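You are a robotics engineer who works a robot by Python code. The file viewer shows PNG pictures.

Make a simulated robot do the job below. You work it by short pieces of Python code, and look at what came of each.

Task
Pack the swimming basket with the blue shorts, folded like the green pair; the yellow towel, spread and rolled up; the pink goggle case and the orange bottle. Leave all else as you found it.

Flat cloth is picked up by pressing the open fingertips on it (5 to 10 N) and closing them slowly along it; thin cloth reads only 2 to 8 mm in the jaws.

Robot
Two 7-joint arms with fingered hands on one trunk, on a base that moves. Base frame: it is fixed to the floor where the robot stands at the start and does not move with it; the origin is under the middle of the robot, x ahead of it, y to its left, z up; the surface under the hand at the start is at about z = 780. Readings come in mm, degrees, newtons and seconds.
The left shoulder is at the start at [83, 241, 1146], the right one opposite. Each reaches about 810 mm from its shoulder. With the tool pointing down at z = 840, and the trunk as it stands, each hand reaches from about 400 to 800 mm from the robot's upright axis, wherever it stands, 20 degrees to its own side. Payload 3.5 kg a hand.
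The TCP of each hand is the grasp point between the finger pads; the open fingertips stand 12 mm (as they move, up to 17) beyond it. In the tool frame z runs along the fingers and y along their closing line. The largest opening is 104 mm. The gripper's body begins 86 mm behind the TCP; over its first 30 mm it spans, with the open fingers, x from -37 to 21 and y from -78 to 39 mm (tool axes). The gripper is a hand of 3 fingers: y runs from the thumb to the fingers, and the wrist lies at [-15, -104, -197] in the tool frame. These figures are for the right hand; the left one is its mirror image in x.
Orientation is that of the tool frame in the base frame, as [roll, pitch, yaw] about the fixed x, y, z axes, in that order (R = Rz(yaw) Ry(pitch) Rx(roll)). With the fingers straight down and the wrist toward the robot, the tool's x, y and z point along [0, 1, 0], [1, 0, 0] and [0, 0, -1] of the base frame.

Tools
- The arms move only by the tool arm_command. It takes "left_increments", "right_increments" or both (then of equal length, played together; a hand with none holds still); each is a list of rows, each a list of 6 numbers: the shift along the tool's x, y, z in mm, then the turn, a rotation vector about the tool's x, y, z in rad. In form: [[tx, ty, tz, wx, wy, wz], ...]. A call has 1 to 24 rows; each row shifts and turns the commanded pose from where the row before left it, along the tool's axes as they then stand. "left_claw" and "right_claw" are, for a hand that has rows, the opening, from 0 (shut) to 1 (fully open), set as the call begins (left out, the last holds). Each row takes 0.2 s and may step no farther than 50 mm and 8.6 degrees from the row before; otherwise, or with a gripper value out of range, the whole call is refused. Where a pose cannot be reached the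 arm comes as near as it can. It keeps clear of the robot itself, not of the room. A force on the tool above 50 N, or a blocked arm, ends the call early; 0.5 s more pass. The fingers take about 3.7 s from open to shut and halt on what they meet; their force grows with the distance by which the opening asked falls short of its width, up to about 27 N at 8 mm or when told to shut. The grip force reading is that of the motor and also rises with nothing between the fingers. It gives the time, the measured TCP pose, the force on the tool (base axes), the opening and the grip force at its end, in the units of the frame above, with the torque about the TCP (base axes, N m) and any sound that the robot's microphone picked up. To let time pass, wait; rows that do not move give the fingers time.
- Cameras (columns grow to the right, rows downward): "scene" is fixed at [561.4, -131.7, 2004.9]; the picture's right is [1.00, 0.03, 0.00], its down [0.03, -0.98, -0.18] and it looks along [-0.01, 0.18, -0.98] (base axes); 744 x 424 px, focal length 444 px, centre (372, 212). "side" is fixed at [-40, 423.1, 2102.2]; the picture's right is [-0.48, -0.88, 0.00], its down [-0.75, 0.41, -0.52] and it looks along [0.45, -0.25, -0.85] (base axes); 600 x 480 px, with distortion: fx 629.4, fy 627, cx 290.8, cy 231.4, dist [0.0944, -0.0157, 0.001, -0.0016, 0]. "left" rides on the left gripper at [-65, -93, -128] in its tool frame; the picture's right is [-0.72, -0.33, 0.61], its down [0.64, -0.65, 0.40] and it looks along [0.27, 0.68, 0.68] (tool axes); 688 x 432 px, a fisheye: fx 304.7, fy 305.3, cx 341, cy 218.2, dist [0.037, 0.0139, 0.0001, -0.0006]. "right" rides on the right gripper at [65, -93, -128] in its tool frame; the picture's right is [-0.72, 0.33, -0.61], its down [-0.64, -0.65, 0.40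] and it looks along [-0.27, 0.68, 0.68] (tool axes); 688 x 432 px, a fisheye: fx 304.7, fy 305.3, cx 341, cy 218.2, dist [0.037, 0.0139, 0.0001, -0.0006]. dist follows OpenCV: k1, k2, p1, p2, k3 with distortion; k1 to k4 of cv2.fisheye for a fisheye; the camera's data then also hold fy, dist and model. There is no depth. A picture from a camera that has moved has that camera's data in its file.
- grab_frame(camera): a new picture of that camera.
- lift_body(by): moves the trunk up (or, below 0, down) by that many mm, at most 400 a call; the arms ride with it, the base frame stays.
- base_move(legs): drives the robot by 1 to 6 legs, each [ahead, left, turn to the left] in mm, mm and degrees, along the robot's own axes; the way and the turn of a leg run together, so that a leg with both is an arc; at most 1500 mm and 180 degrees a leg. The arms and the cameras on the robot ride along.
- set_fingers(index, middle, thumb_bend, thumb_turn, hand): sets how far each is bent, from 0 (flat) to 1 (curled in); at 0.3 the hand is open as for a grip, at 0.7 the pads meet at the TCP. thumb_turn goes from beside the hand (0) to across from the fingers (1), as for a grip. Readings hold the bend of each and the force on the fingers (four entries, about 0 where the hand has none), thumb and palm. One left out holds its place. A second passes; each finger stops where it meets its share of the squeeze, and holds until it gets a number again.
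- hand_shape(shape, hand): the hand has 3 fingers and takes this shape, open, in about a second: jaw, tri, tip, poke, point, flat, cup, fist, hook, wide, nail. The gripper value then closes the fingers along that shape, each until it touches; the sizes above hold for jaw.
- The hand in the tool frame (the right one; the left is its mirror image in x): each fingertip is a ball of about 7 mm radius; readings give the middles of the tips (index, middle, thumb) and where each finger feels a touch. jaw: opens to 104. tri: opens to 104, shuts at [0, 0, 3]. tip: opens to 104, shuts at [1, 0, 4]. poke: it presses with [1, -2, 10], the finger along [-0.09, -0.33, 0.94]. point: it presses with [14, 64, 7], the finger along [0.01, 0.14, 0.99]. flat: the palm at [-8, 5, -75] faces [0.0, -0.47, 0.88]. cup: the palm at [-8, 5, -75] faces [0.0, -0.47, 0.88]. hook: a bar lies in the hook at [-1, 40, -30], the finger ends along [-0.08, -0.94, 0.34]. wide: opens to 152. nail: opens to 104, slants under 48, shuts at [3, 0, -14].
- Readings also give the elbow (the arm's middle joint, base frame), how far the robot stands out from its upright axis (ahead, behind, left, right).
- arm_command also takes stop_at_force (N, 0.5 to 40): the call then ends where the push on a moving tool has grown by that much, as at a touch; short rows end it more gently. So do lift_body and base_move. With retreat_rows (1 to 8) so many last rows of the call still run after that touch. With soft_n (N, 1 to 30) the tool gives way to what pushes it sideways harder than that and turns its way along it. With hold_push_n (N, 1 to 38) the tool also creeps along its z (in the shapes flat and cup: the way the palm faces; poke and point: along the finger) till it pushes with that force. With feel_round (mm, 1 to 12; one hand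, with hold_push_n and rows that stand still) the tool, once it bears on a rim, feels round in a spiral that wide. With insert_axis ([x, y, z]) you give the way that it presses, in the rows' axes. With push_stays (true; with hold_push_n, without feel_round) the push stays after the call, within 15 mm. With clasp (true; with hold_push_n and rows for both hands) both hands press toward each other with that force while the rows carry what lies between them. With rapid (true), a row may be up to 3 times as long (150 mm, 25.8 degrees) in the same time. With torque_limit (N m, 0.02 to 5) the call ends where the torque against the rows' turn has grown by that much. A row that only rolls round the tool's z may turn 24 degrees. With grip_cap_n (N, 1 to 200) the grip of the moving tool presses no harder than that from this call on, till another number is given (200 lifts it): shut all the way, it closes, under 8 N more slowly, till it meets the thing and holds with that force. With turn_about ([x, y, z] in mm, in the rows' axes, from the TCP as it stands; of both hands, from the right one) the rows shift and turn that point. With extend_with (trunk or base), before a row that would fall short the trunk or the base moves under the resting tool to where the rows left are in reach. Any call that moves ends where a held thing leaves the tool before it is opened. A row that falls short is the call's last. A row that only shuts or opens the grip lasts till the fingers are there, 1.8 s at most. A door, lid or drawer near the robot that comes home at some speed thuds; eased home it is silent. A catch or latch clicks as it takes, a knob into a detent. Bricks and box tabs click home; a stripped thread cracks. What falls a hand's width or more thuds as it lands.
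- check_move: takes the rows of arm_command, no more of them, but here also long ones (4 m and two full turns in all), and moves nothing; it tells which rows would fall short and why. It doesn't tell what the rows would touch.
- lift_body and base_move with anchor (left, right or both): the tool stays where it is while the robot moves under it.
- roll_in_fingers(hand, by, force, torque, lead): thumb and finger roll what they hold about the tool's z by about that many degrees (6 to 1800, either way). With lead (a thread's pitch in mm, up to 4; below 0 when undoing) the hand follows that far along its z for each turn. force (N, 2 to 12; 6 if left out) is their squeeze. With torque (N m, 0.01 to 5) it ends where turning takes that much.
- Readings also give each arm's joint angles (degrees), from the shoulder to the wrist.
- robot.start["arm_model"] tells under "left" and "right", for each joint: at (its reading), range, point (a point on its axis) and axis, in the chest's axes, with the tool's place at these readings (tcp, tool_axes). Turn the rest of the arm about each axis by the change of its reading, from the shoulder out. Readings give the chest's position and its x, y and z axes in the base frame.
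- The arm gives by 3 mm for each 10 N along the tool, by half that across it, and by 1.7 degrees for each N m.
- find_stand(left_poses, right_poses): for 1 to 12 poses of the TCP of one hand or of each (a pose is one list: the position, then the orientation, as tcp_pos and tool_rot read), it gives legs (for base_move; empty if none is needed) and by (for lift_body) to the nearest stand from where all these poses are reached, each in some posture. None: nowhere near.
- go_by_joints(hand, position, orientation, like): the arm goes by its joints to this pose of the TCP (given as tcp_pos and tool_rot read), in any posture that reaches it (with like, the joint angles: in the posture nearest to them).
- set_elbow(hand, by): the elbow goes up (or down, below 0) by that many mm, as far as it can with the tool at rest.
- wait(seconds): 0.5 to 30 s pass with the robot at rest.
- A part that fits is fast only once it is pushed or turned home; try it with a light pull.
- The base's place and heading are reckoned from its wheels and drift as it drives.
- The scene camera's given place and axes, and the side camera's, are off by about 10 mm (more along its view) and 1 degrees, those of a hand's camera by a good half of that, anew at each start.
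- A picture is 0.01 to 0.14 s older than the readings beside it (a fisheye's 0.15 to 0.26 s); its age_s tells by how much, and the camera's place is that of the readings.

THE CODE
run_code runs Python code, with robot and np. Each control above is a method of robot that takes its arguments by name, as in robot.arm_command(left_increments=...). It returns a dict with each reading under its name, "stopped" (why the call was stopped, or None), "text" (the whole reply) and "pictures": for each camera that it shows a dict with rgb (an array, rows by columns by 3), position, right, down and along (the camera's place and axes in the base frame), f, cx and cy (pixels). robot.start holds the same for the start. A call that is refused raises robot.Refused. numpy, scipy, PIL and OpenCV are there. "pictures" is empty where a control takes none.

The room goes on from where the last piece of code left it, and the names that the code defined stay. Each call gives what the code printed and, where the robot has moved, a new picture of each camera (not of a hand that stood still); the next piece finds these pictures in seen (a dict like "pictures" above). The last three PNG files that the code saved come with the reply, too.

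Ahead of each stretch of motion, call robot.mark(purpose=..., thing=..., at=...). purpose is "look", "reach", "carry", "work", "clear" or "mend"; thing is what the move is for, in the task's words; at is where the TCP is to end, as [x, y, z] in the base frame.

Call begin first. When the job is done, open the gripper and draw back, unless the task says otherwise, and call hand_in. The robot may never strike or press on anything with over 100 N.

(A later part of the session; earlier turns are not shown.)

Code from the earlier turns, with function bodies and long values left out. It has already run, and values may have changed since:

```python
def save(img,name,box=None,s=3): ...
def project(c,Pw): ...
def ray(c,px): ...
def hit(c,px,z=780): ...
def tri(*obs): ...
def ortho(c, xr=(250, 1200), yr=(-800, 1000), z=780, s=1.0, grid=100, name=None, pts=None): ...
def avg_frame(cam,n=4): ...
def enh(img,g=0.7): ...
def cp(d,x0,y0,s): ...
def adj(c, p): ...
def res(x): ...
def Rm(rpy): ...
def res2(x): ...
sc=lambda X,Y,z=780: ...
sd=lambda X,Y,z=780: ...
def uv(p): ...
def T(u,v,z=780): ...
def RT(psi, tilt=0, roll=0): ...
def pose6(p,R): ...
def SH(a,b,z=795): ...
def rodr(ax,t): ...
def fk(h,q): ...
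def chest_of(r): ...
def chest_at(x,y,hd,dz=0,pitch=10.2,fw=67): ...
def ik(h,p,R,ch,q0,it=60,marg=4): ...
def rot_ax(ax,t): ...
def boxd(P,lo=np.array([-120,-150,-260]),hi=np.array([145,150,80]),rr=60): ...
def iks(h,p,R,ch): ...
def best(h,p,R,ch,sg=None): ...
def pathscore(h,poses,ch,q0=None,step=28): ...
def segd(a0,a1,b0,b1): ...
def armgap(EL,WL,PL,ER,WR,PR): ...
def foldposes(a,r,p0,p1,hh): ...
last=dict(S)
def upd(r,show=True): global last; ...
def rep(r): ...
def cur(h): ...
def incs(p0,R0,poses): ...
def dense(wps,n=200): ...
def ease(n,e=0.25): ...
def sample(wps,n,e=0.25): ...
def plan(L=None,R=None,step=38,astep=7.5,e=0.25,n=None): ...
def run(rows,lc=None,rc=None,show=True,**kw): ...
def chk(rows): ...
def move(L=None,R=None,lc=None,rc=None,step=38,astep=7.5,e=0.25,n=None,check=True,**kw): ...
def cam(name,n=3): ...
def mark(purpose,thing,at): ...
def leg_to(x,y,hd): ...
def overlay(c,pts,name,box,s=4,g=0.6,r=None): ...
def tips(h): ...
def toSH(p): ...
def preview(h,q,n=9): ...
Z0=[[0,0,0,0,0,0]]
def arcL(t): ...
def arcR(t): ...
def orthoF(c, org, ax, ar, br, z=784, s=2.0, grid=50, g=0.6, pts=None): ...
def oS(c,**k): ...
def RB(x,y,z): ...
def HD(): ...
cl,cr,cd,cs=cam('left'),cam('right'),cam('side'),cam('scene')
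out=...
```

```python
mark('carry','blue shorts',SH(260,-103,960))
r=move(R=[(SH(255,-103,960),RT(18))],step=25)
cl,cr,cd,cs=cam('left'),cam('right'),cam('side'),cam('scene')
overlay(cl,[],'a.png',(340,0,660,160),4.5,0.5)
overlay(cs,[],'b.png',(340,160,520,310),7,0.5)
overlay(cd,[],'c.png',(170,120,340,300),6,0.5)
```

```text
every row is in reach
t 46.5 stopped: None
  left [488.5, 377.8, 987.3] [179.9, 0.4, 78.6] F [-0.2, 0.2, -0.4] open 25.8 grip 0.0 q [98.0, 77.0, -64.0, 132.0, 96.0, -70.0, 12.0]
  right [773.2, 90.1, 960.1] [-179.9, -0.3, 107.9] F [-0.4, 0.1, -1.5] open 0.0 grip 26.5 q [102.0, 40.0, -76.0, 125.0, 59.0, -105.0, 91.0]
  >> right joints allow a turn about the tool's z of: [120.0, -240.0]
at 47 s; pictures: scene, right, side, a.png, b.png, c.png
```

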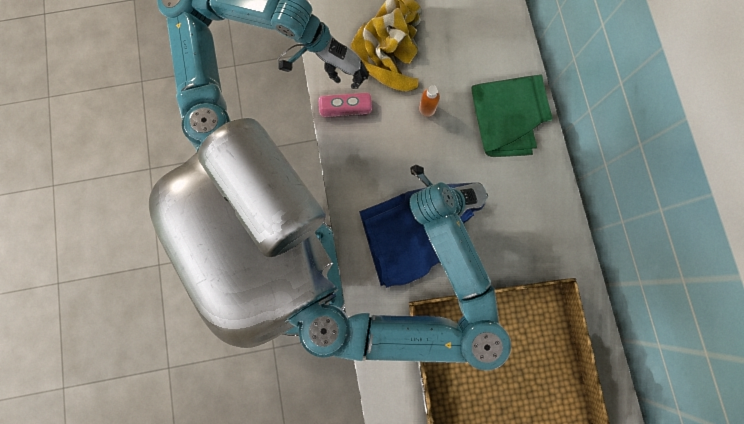

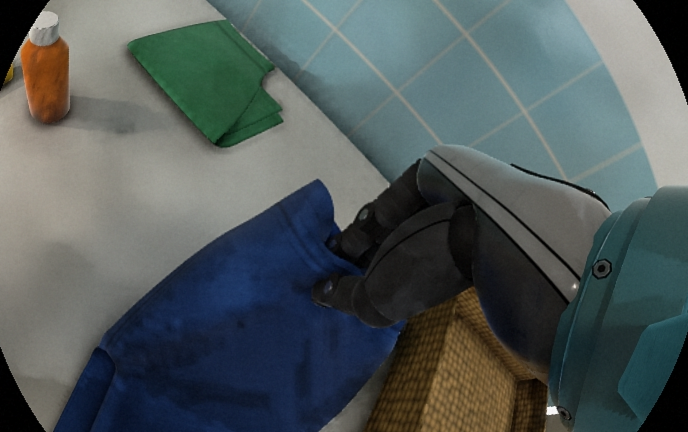

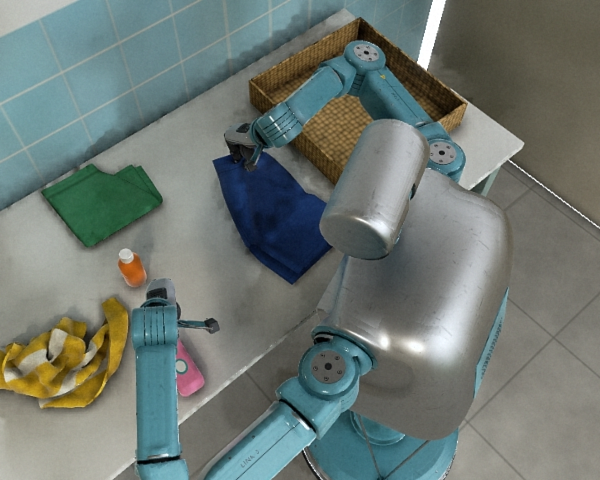

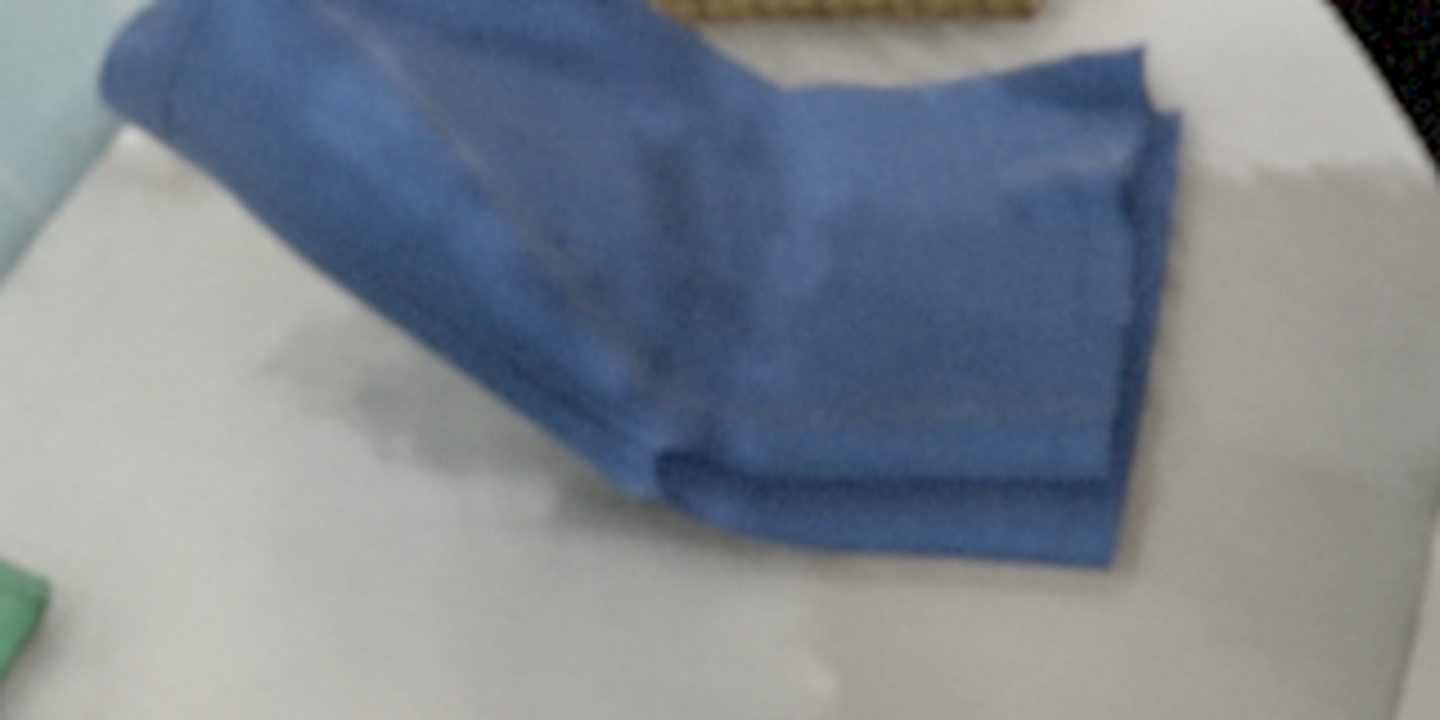

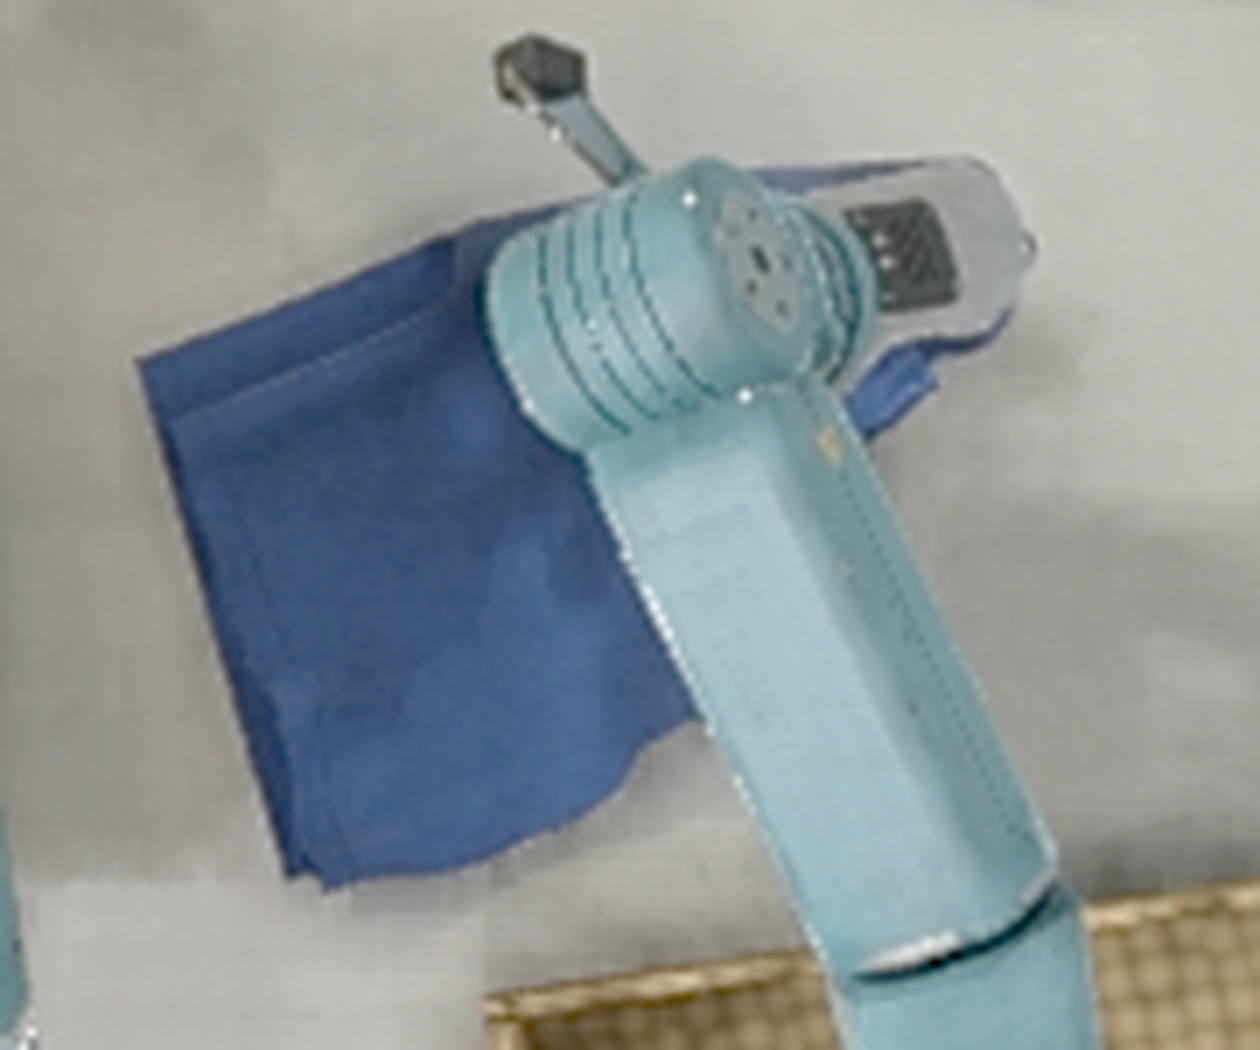

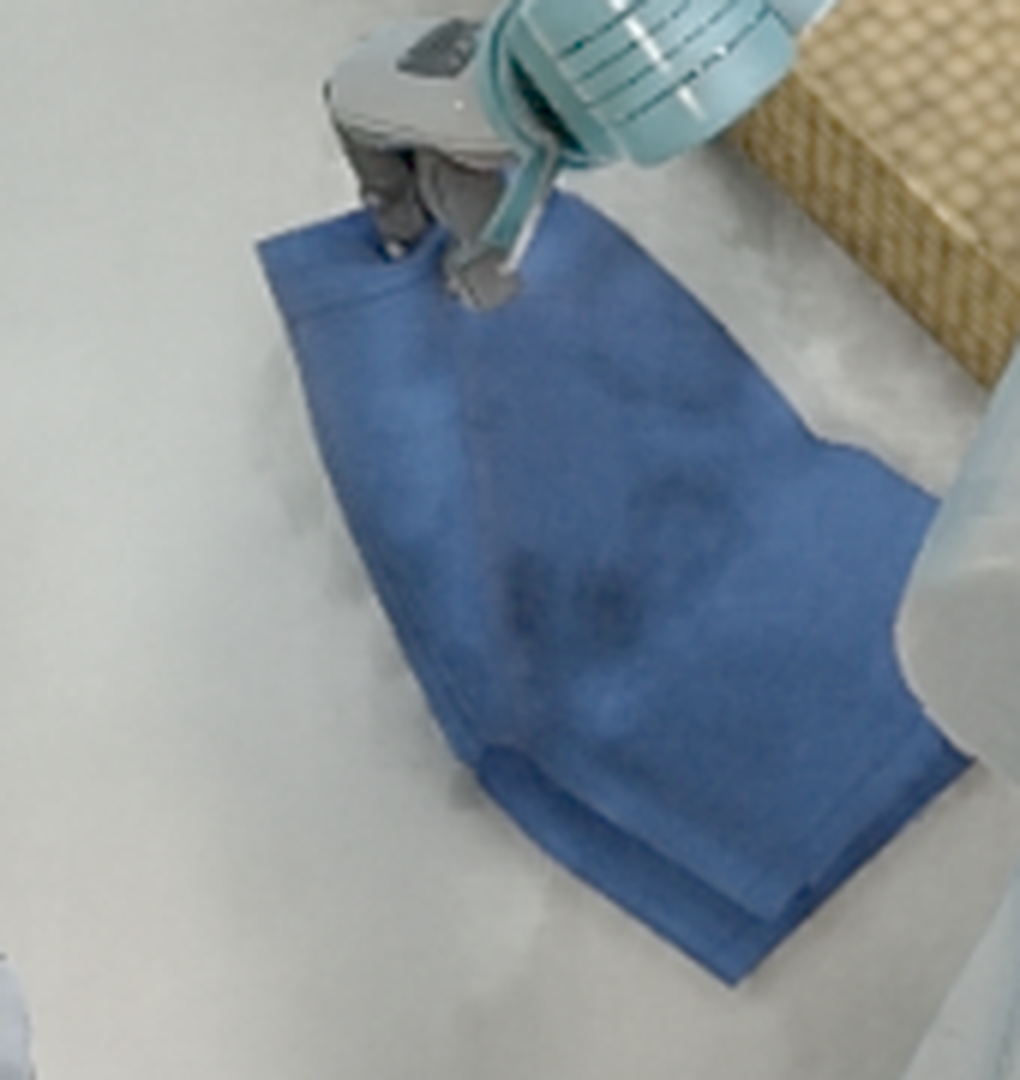

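```python
mark('carry','blue shorts',T(870,-505,1225))
r=move(R=[(SH(260,-108,1080),RT(19)),(RB(600,-215,1228),RT(HD()-1.7))],step=36)
if r and not r['stopped']:
    p=T(250,-280); lg=leg_to(p[0],p[1],12.2); print(lg)
    r=upd(robot.base_move(legs=[lg])); print(r['robot x, y, heading'],uv(cur('right')[0]))
    r=upd(robot.wait(seconds=1.0),False)
    cl,cr,cd,cs=cam('left'),cam('right'),cam('side'),cam('scene')
    overlay(cl,[],'a.png',(200,0,688,300),3,0.5)
    overlay(cr,[],'b.png',(100,100,600,432),3,0.5)
    overlay(cd,[],'c.png',(220,0,520,240),4.5,0.5)
```

```text
every row is in reach
t 49.6 stopped: None
  left [488.7, 377.9, 987.4] [179.9, 0.4, 78.6] F [-0.8, -0.1, 0.7] open 25.8 grip 0.0 q [97.0, 77.0, -63.0, 132.0, 96.0, -70.0, 12.0]
  right [883.0, 93.2, 1228.1] [179.9, 0.2, 121.9] F [-0.1, -0.3, -0.6] open 0.0 grip 27.0 q [136.0, 31.0, -78.0, 68.0, 82.0, -99.0, 38.0]
  >> right joints allow a turn about the tool's z of: [70.0, -70.0]
[-25.812075623618135, -164.38559776878319, -21.3]
t 51.8 stopped: None
  left [671.1, 102.7, 987.5] [179.9, 0.4, 57.0] F [0.2, 0.6, 0.5] open 25.8 grip 0.0 q [97.0, 77.0, -63.0, 132.0, 96.0, -70.0, 12.0]
  right [933.0, -307.6, 1227.6] [179.8, 0.2, 100.3] F [-0.3, -0.4, -1.7] open 0.0 grip 26.8 q [136.0, 31.0, -78.0, 68.0, 82.0, -99.0, 38.0]
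[300.9, -216.1, 12.0] [ 846.5 -498.6 1227.6]
at 58 s; pictures: scene, right, left, side, a.png, b.png, c.png
```

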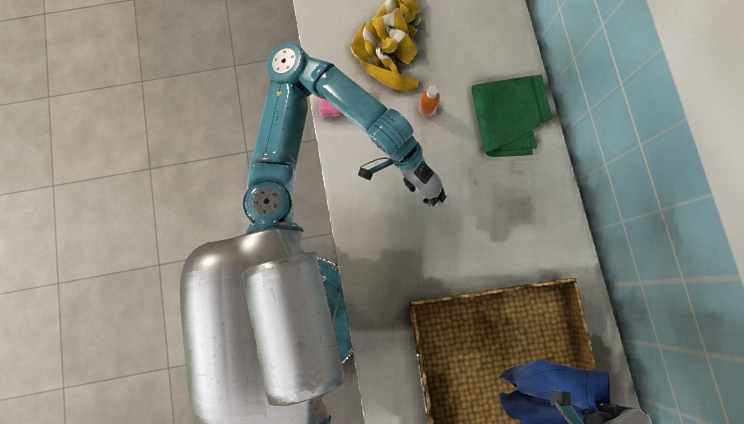

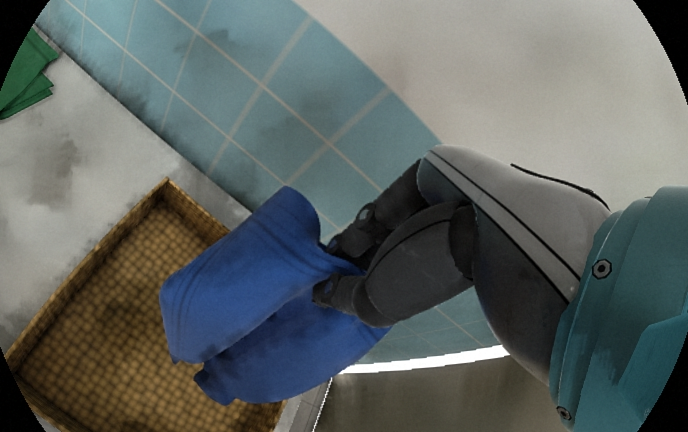

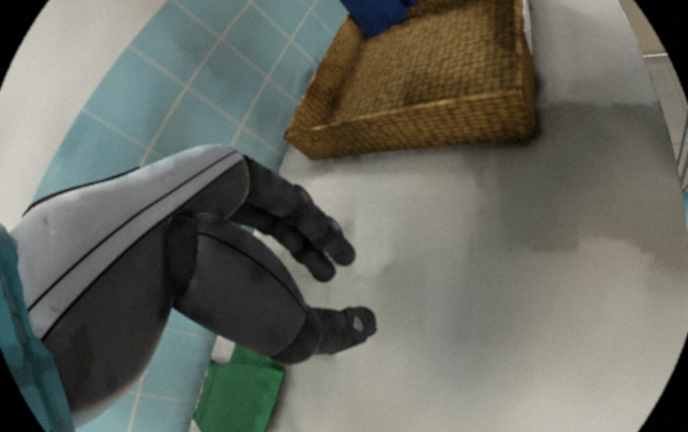

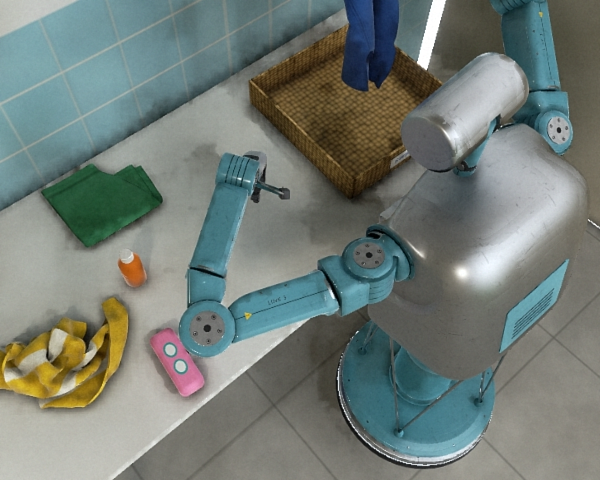

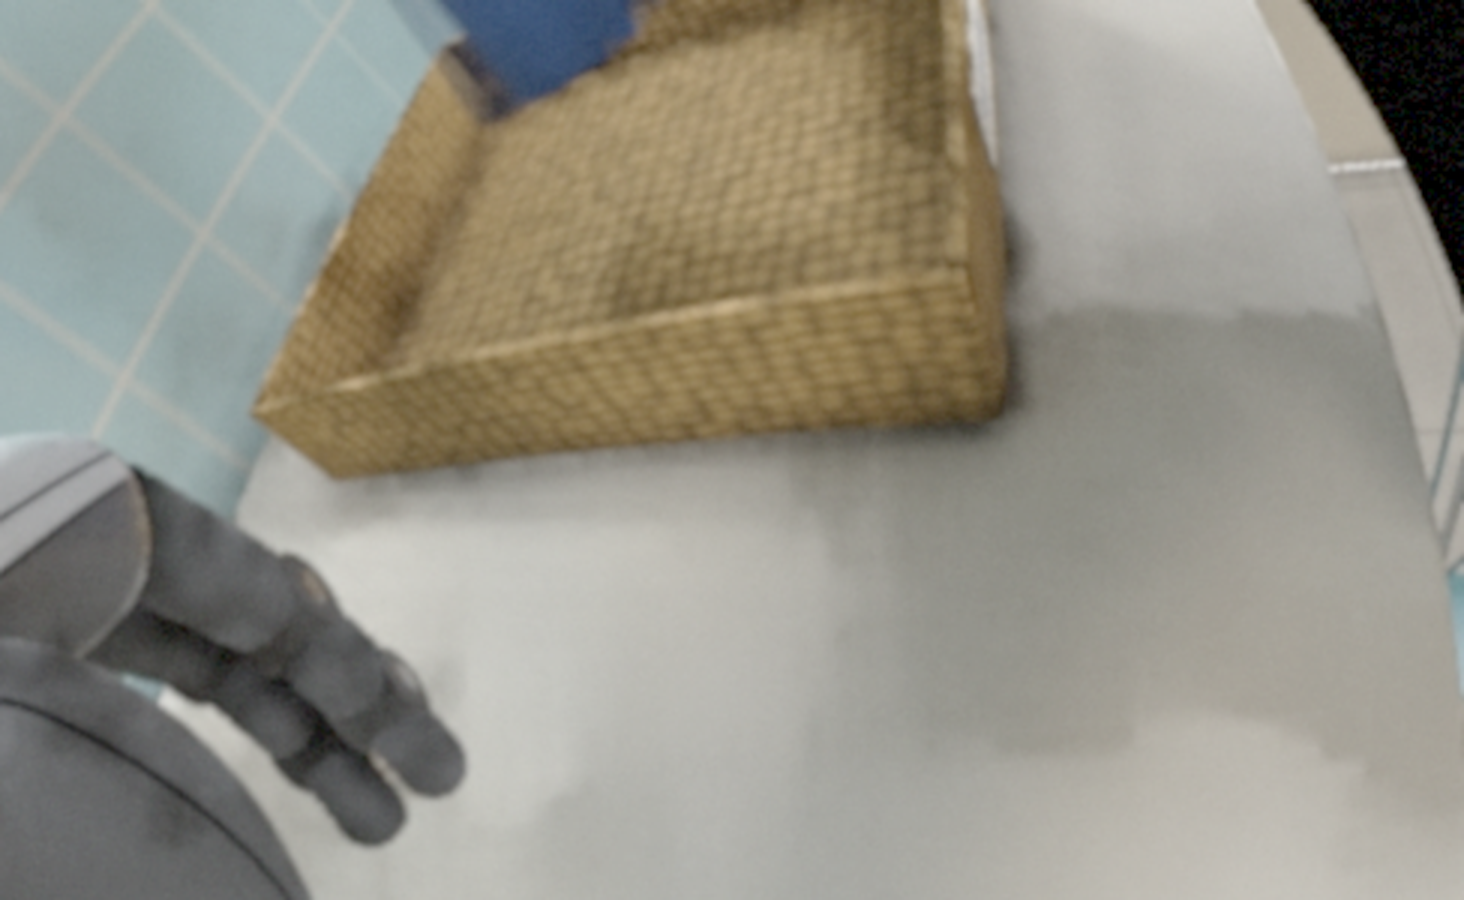

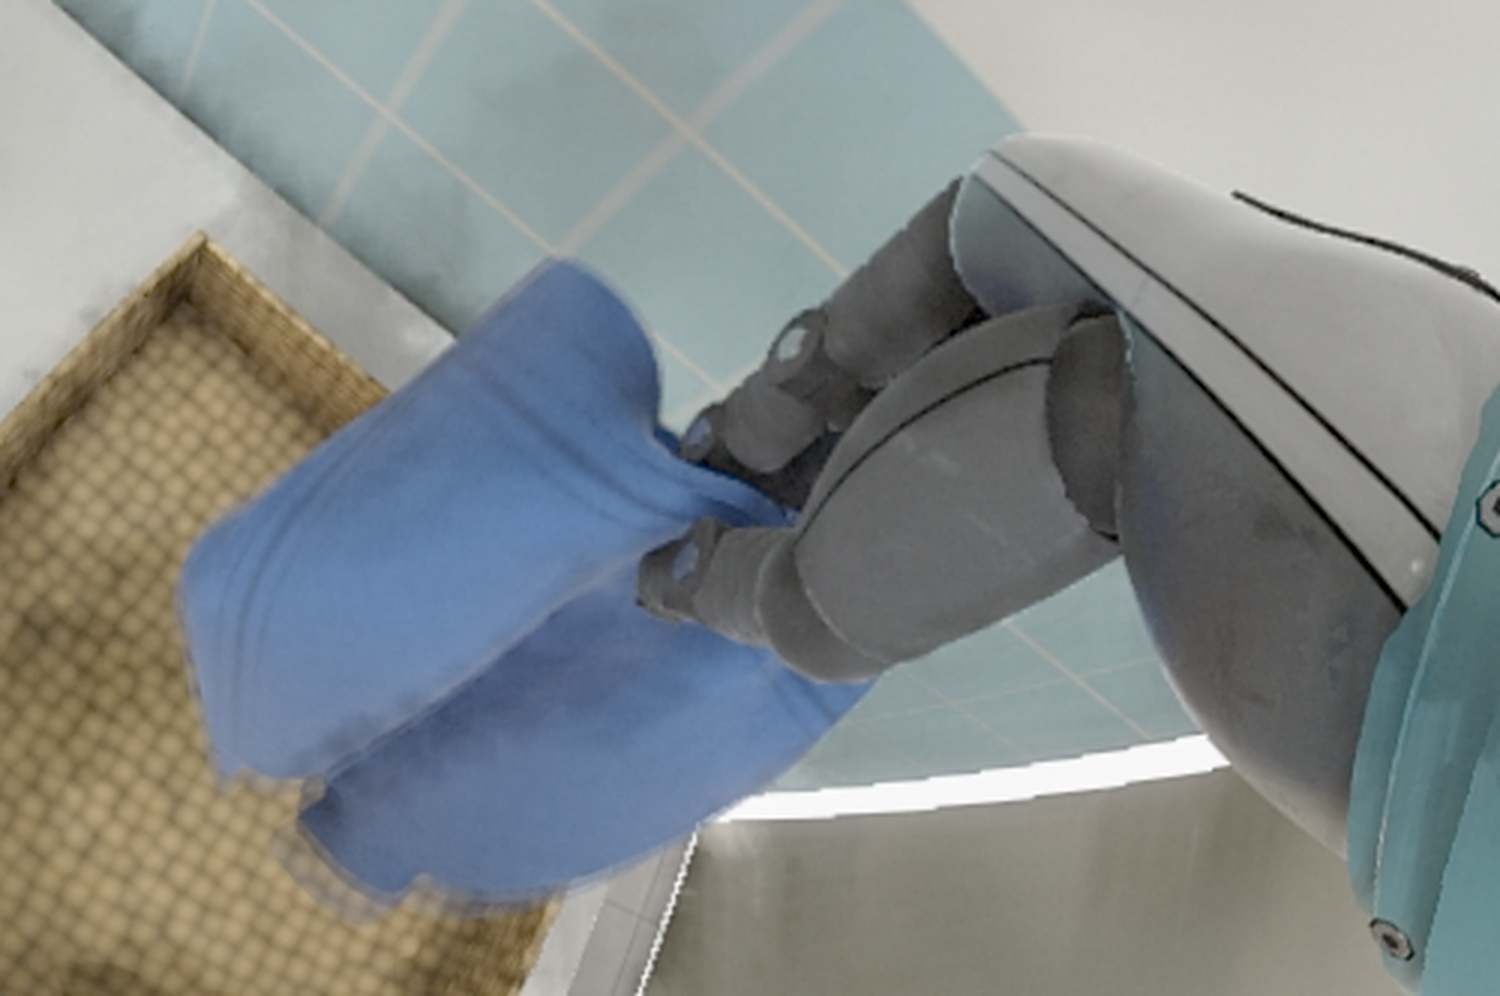

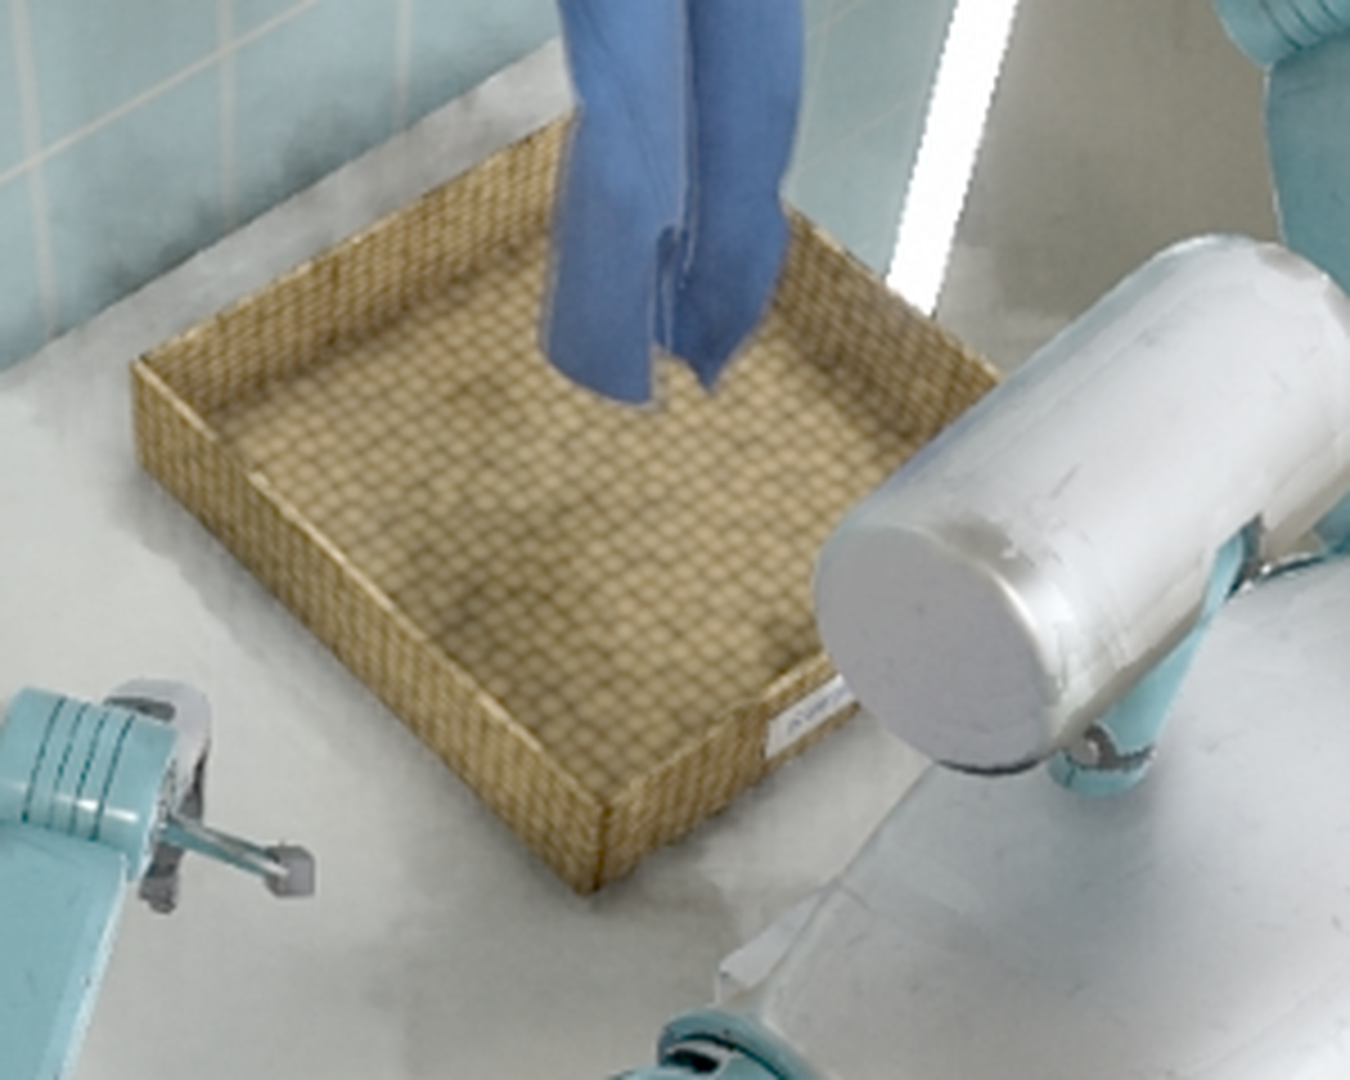

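```python
def drape(uf,tm,v=-503):
    return [(T(uf+150,v,1150),RT(10.5,tm)),(T(uf+150,v,1105),RT(10.5,tm)),(T(uf+100,v,1080),RT(10.5,tm)),(T(uf+40,v,1025),RT(10.5,tm)),(T(uf-25,v,970),RT(10.5,tm)),(T(uf+30,v,965),RT(10.5,tm)),(T(uf+90,v,935),RT(10.5,tm*.65)),(T(uf+145,v,880),RT(10.5,tm*.3)),(T(uf+175,v,815),RT(10.5,0))]
for (u,v,hd) in [(248,-275,12),(200,-275,12),(150,-275,12),(100,-275,12),(248,-200,-10),(248,-150,-10),(200,-200,0),(200,-150,12),(150,-200,12)]:
    p=T(u,v); ch=chest_at(p[0],p[1],hd,-50,pitch=13.2,fw=84)
    for uf in (780,):
        print(u,v,hd,uf,[[round(best('right',p_,R_,ch,-1)[0]) for p_,R_ in drape(uf,tm)] for tm in (50,75)])
ch=chest_of(last)
for tl in (30,50,70,90): print(tl,best('right',T(930,-503,1200),RT(10.5,tl),ch,-1)[:3])
```

```text
248 -275 12 780 [[33, 30, 17, 4, -99, 4, 21, 46, 38], [29, 30, 19, 10, 5, 15, 19, 42, 38]]
200 -275 12 780 [[45, 43, 29, 14, 3, 15, 33, 55, 15], [42, 42, 30, 20, 13, 24, 31, 56, 15]]
150 -275 12 780 [[56, 58, 42, 26, 13, 26, 47, 30, -99], [57, 57, 43, 31, 23, 35, 43, 39, -99]]
100 -275 12 780 [[32, 35, 57, 39, 25, 39, 54, 5, -99], [37, 36, 58, 44, 33, 47, 58, 14, -99]]
248 -200 -10 780 [[47, 48, 43, 27, 14, 27, 47, 29, -99], [48, 48, 44, 32, 23, 36, 44, 38, -99]]
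248 -150 -10 780 [[51, 53, 45, 30, 17, 30, 50, 25, -99], [53, 53, 47, 35, 26, 38, 47, 34, -99]]
200 -200 0 780 [[54, 58, 44, 28, 15, 28, 48, 27, -99], [58, 58, 45, 33, 24, 37, 45, 36, -99]]
200 -150 12 780 [[50, 48, 34, 20, 9, 20, 38, 47, 8], [47, 47, 35, 25, 18, 29, 35, 55, 8]]
150 -200 12 780 [[54, 58, 44, 28, 15, 28, 48, 28, -99], [58, 58, 45, 33, 24, 37, 45, 36, -99]]
30 (np.float64(42.67874189338633), array([127.3,  41.5, -81.9,  89.9,  56.4, -70.9,  52.8]), array([ 704.1, -561.8, 1199. ]))
50 (np.float64(37.46164619673634), array([130.5,  49. , -96. , 106.5,  30. , -60.5,  78. ]), array([ 685.4, -596.8, 1193.2]))
70 (np.float64(30.795894093402552), array([ 132.6,   49.9, -112.3,  113.2,   -5.1,  -63.7,  106.2]), array([ 682.5, -602.1, 1191. ]))
90 (np.float64(34.99539029931924), array([ 120.2,   48.2, -111.9,  109. ,  -36.6,  -74. ,  119.2]), array([ 702.7, -591.2, 1149.7]))
at 58 s; pictures: none, as the robot has not moved
```

```python
mark('carry','blue shorts',T(935,-503,1150))
r=move(R=[(T(935,-503,1150),RT(10.5,75))],step=25,astep=6)
r=upd(robot.wait(seconds=0.8),False)
cl,cr,cd,cs=cam('left',1),cam('right',1),cam('side',1),cam('scene',1)
overlay(cl,[],'a.png',(200,0,688,300),3,0.5)
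overlay(cs,[],'b.png',(400,260,700,424),5,0.5)
overlay(cd,[],'c.png',(220,0,520,240),4.5,0.5)
```

```text
every row is in reach
t 62.7 stopped: None
  left [671.3, 102.5, 987.3] [179.9, 0.4, 57.0] F [-0.3, 0.2, 0.3] open 25.8 grip 0.1 q [97.0, 77.0, -63.0, 132.0, 96.0, -70.0, 12.0]
  right [1020.4, -292.6, 1149.5] [105.1, 0.0, 100.5] F [-1.8, -0.8, -1.7] open 0.0 grip 27.4 q [101.0, 52.0, -86.0, 113.0, -24.0, -64.0, 98.0]
  >> right joints allow a turn about the tool's z of: [190.0, -320.0]
at 66 s; pictures: scene, right, side, a.png, b.png, c.png
```

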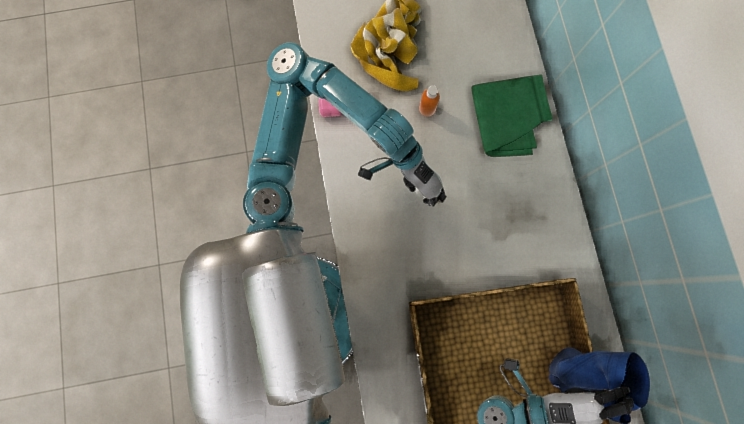

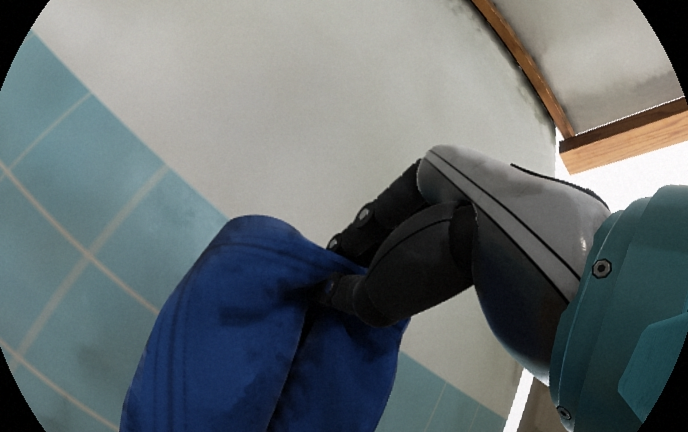

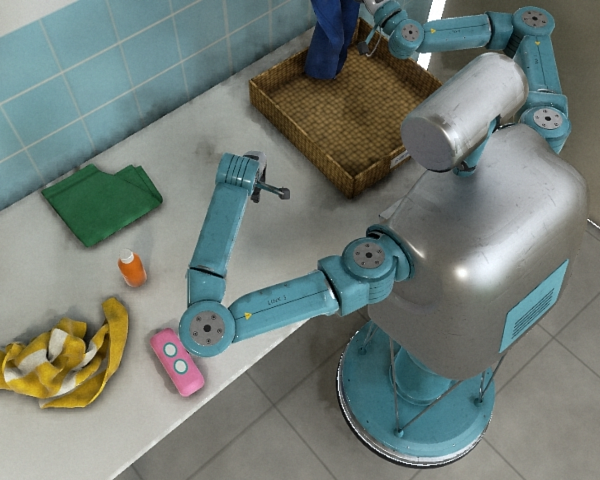

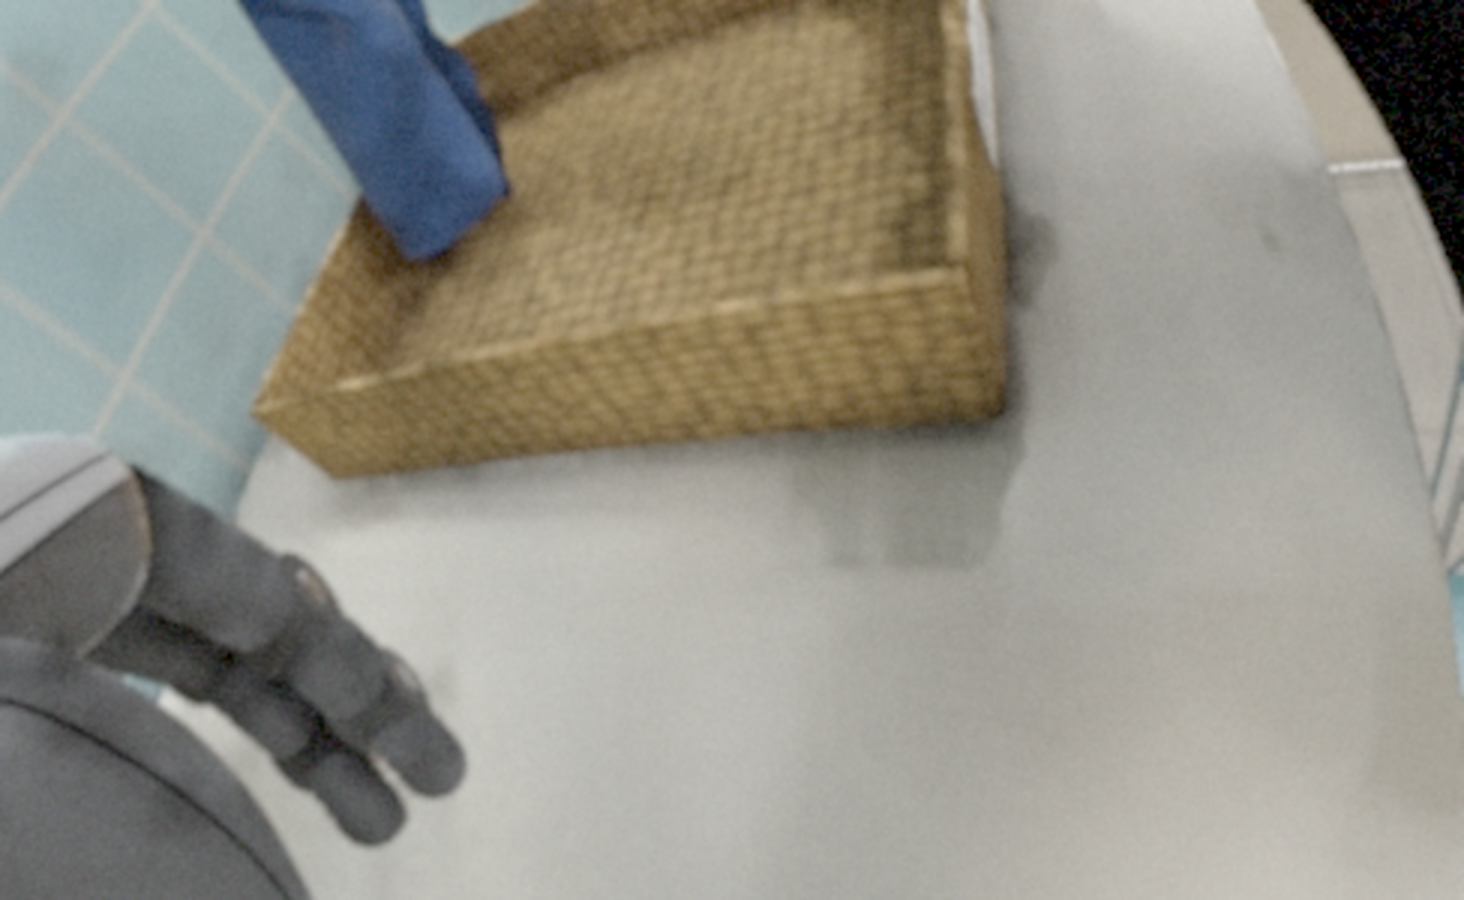

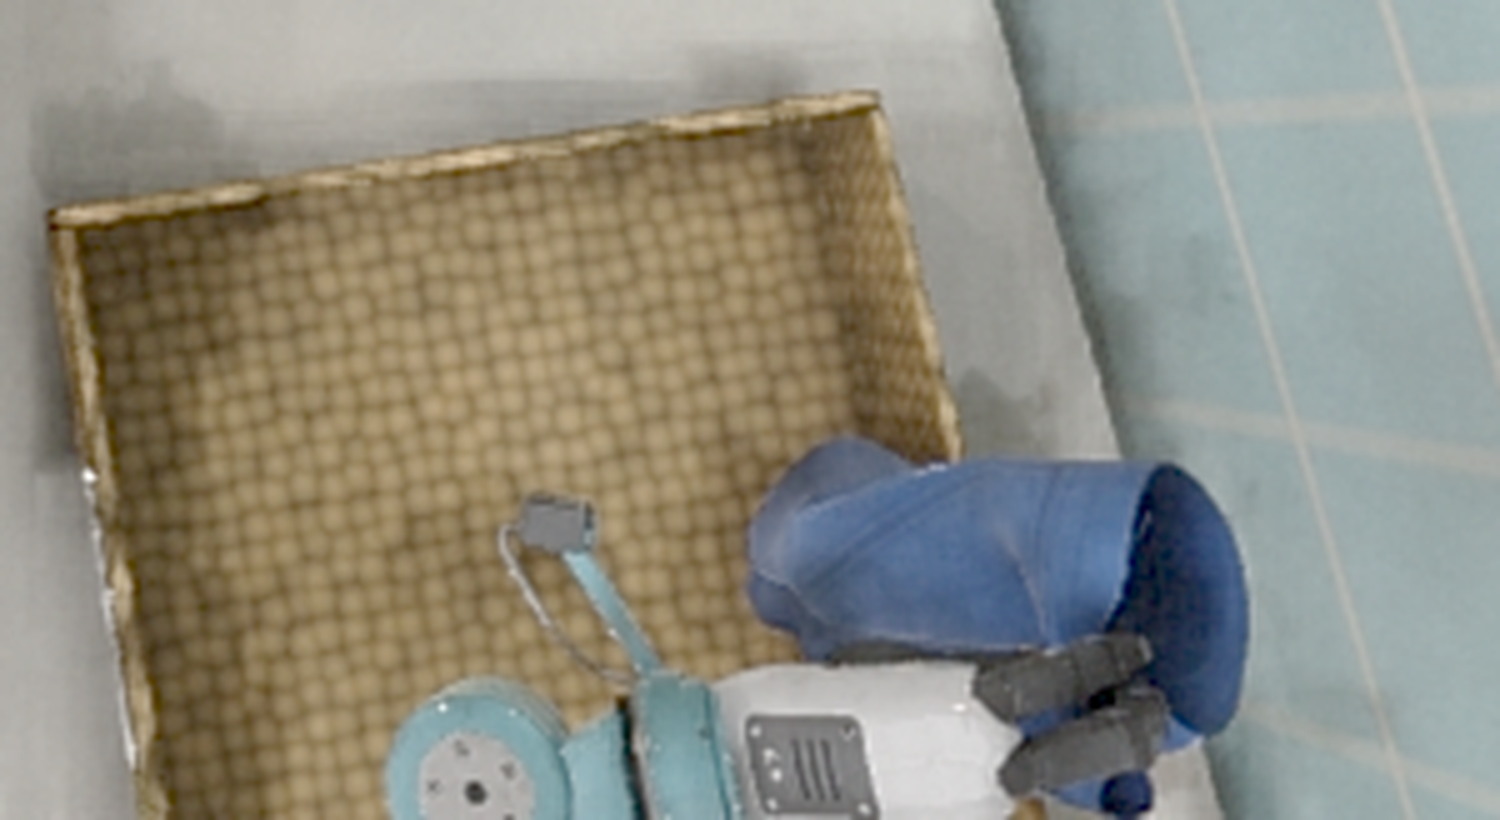

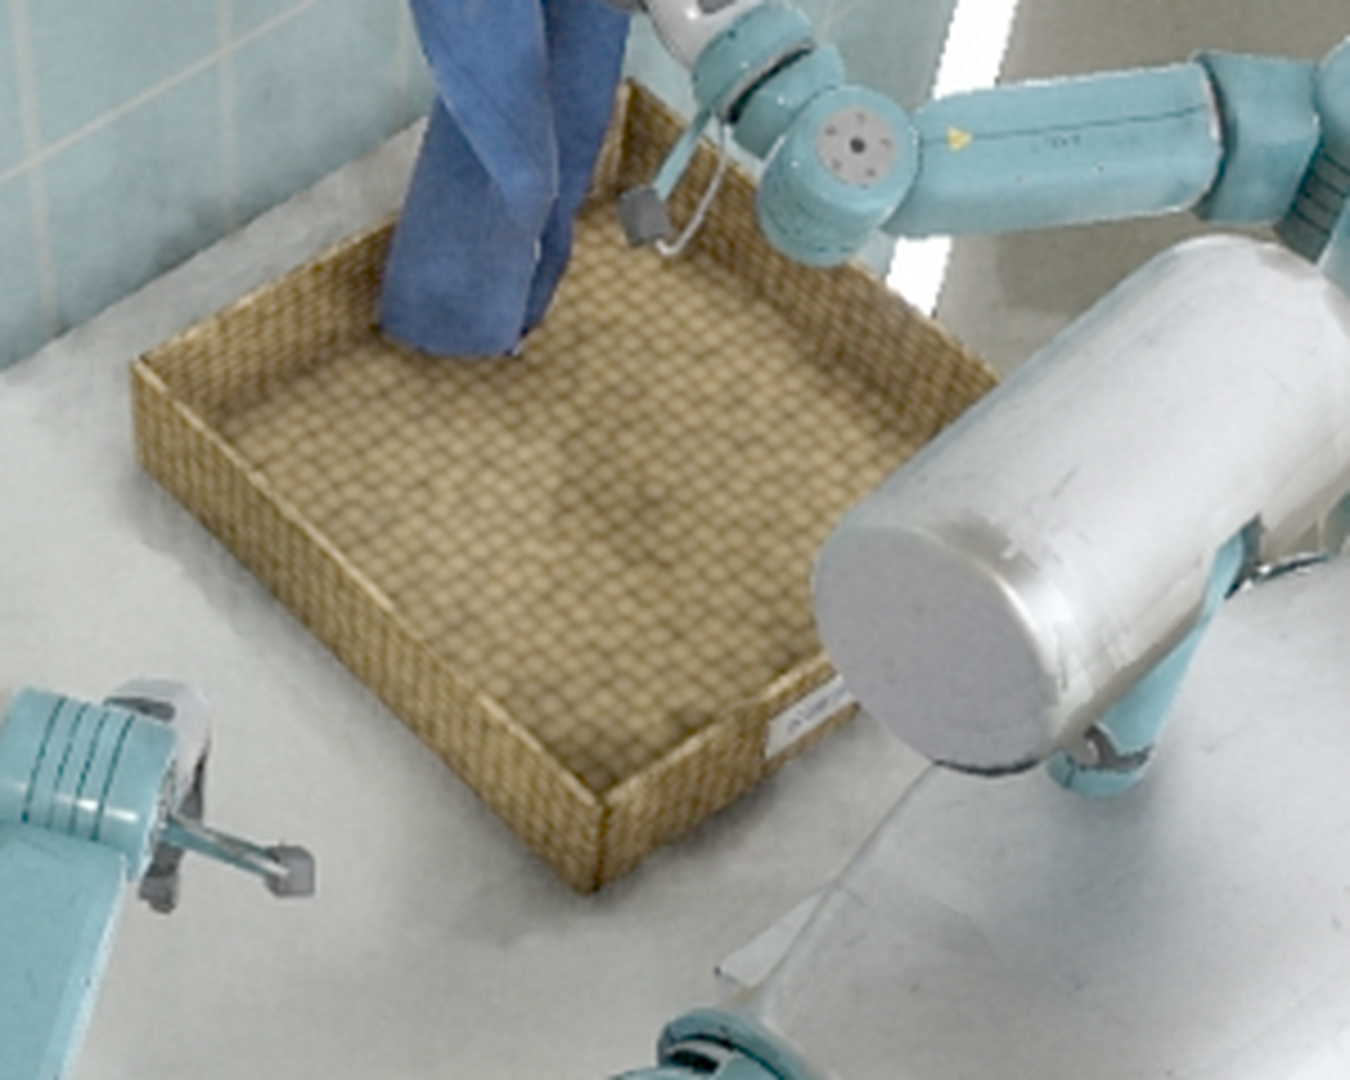

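```python
print('basket FL, NL as the left camera sees them', uv(hit(cl,(200+254/3-.5,412/3-.5),868)), uv(hit(cl,(200+968/3-.5,268/3-.5),868)), 'feet',uv(hit(cl,(200+335/3-.5,477/3-.5),782)),uv(hit(cl,(200+1003/3-.5,412/3-.5),782)))
mark('carry','blue shorts',T(1010,-503,910))
R=[(T(820,-500,1160),RT(10.5,45)),(T(735,-498,1135),RT(10.5,15))]
r=move(R=R,step=26,astep=6.5)
cl,cr,cd,cs=cam('left',1),cam('right',1),cam('side',1),cam('scene',1)
overlay(cl,[],'a.png',(200,0,688,300),3,0.5)
overlay(cd,[],'c.png',(220,0,520,240),4.5,0.5)
```

```text
basket FL, NL as the left camera sees them [1024.8 -298.   868. ] [ 617.  -286.9  868. ] feet [1039.4 -306.3  782. ] [ 618.9 -289.3  782. ]
every row is in reach
t 69.4 stopped: None
  left [671.2, 102.5, 987.3] [179.9, 0.4, 57.0] F [0.2, 0.5, 0.1] open 25.8 grip 0.2 q [96.0, 77.0, -62.0, 132.0, 96.0, -70.0, 12.0]
  right [823.7, -330.9, 1135.5] [165.1, -0.1, 100.5] F [-0.4, -0.1, -1.1] open 0.0 grip 27.2 q [128.0, 56.0, -72.0, 127.0, 76.0, -96.0, 69.0]
  >> right joints allow a turn about the tool's z of: [130.0, -210.0]
at 71 s; pictures: scene, right, side, a.png, c.png
```

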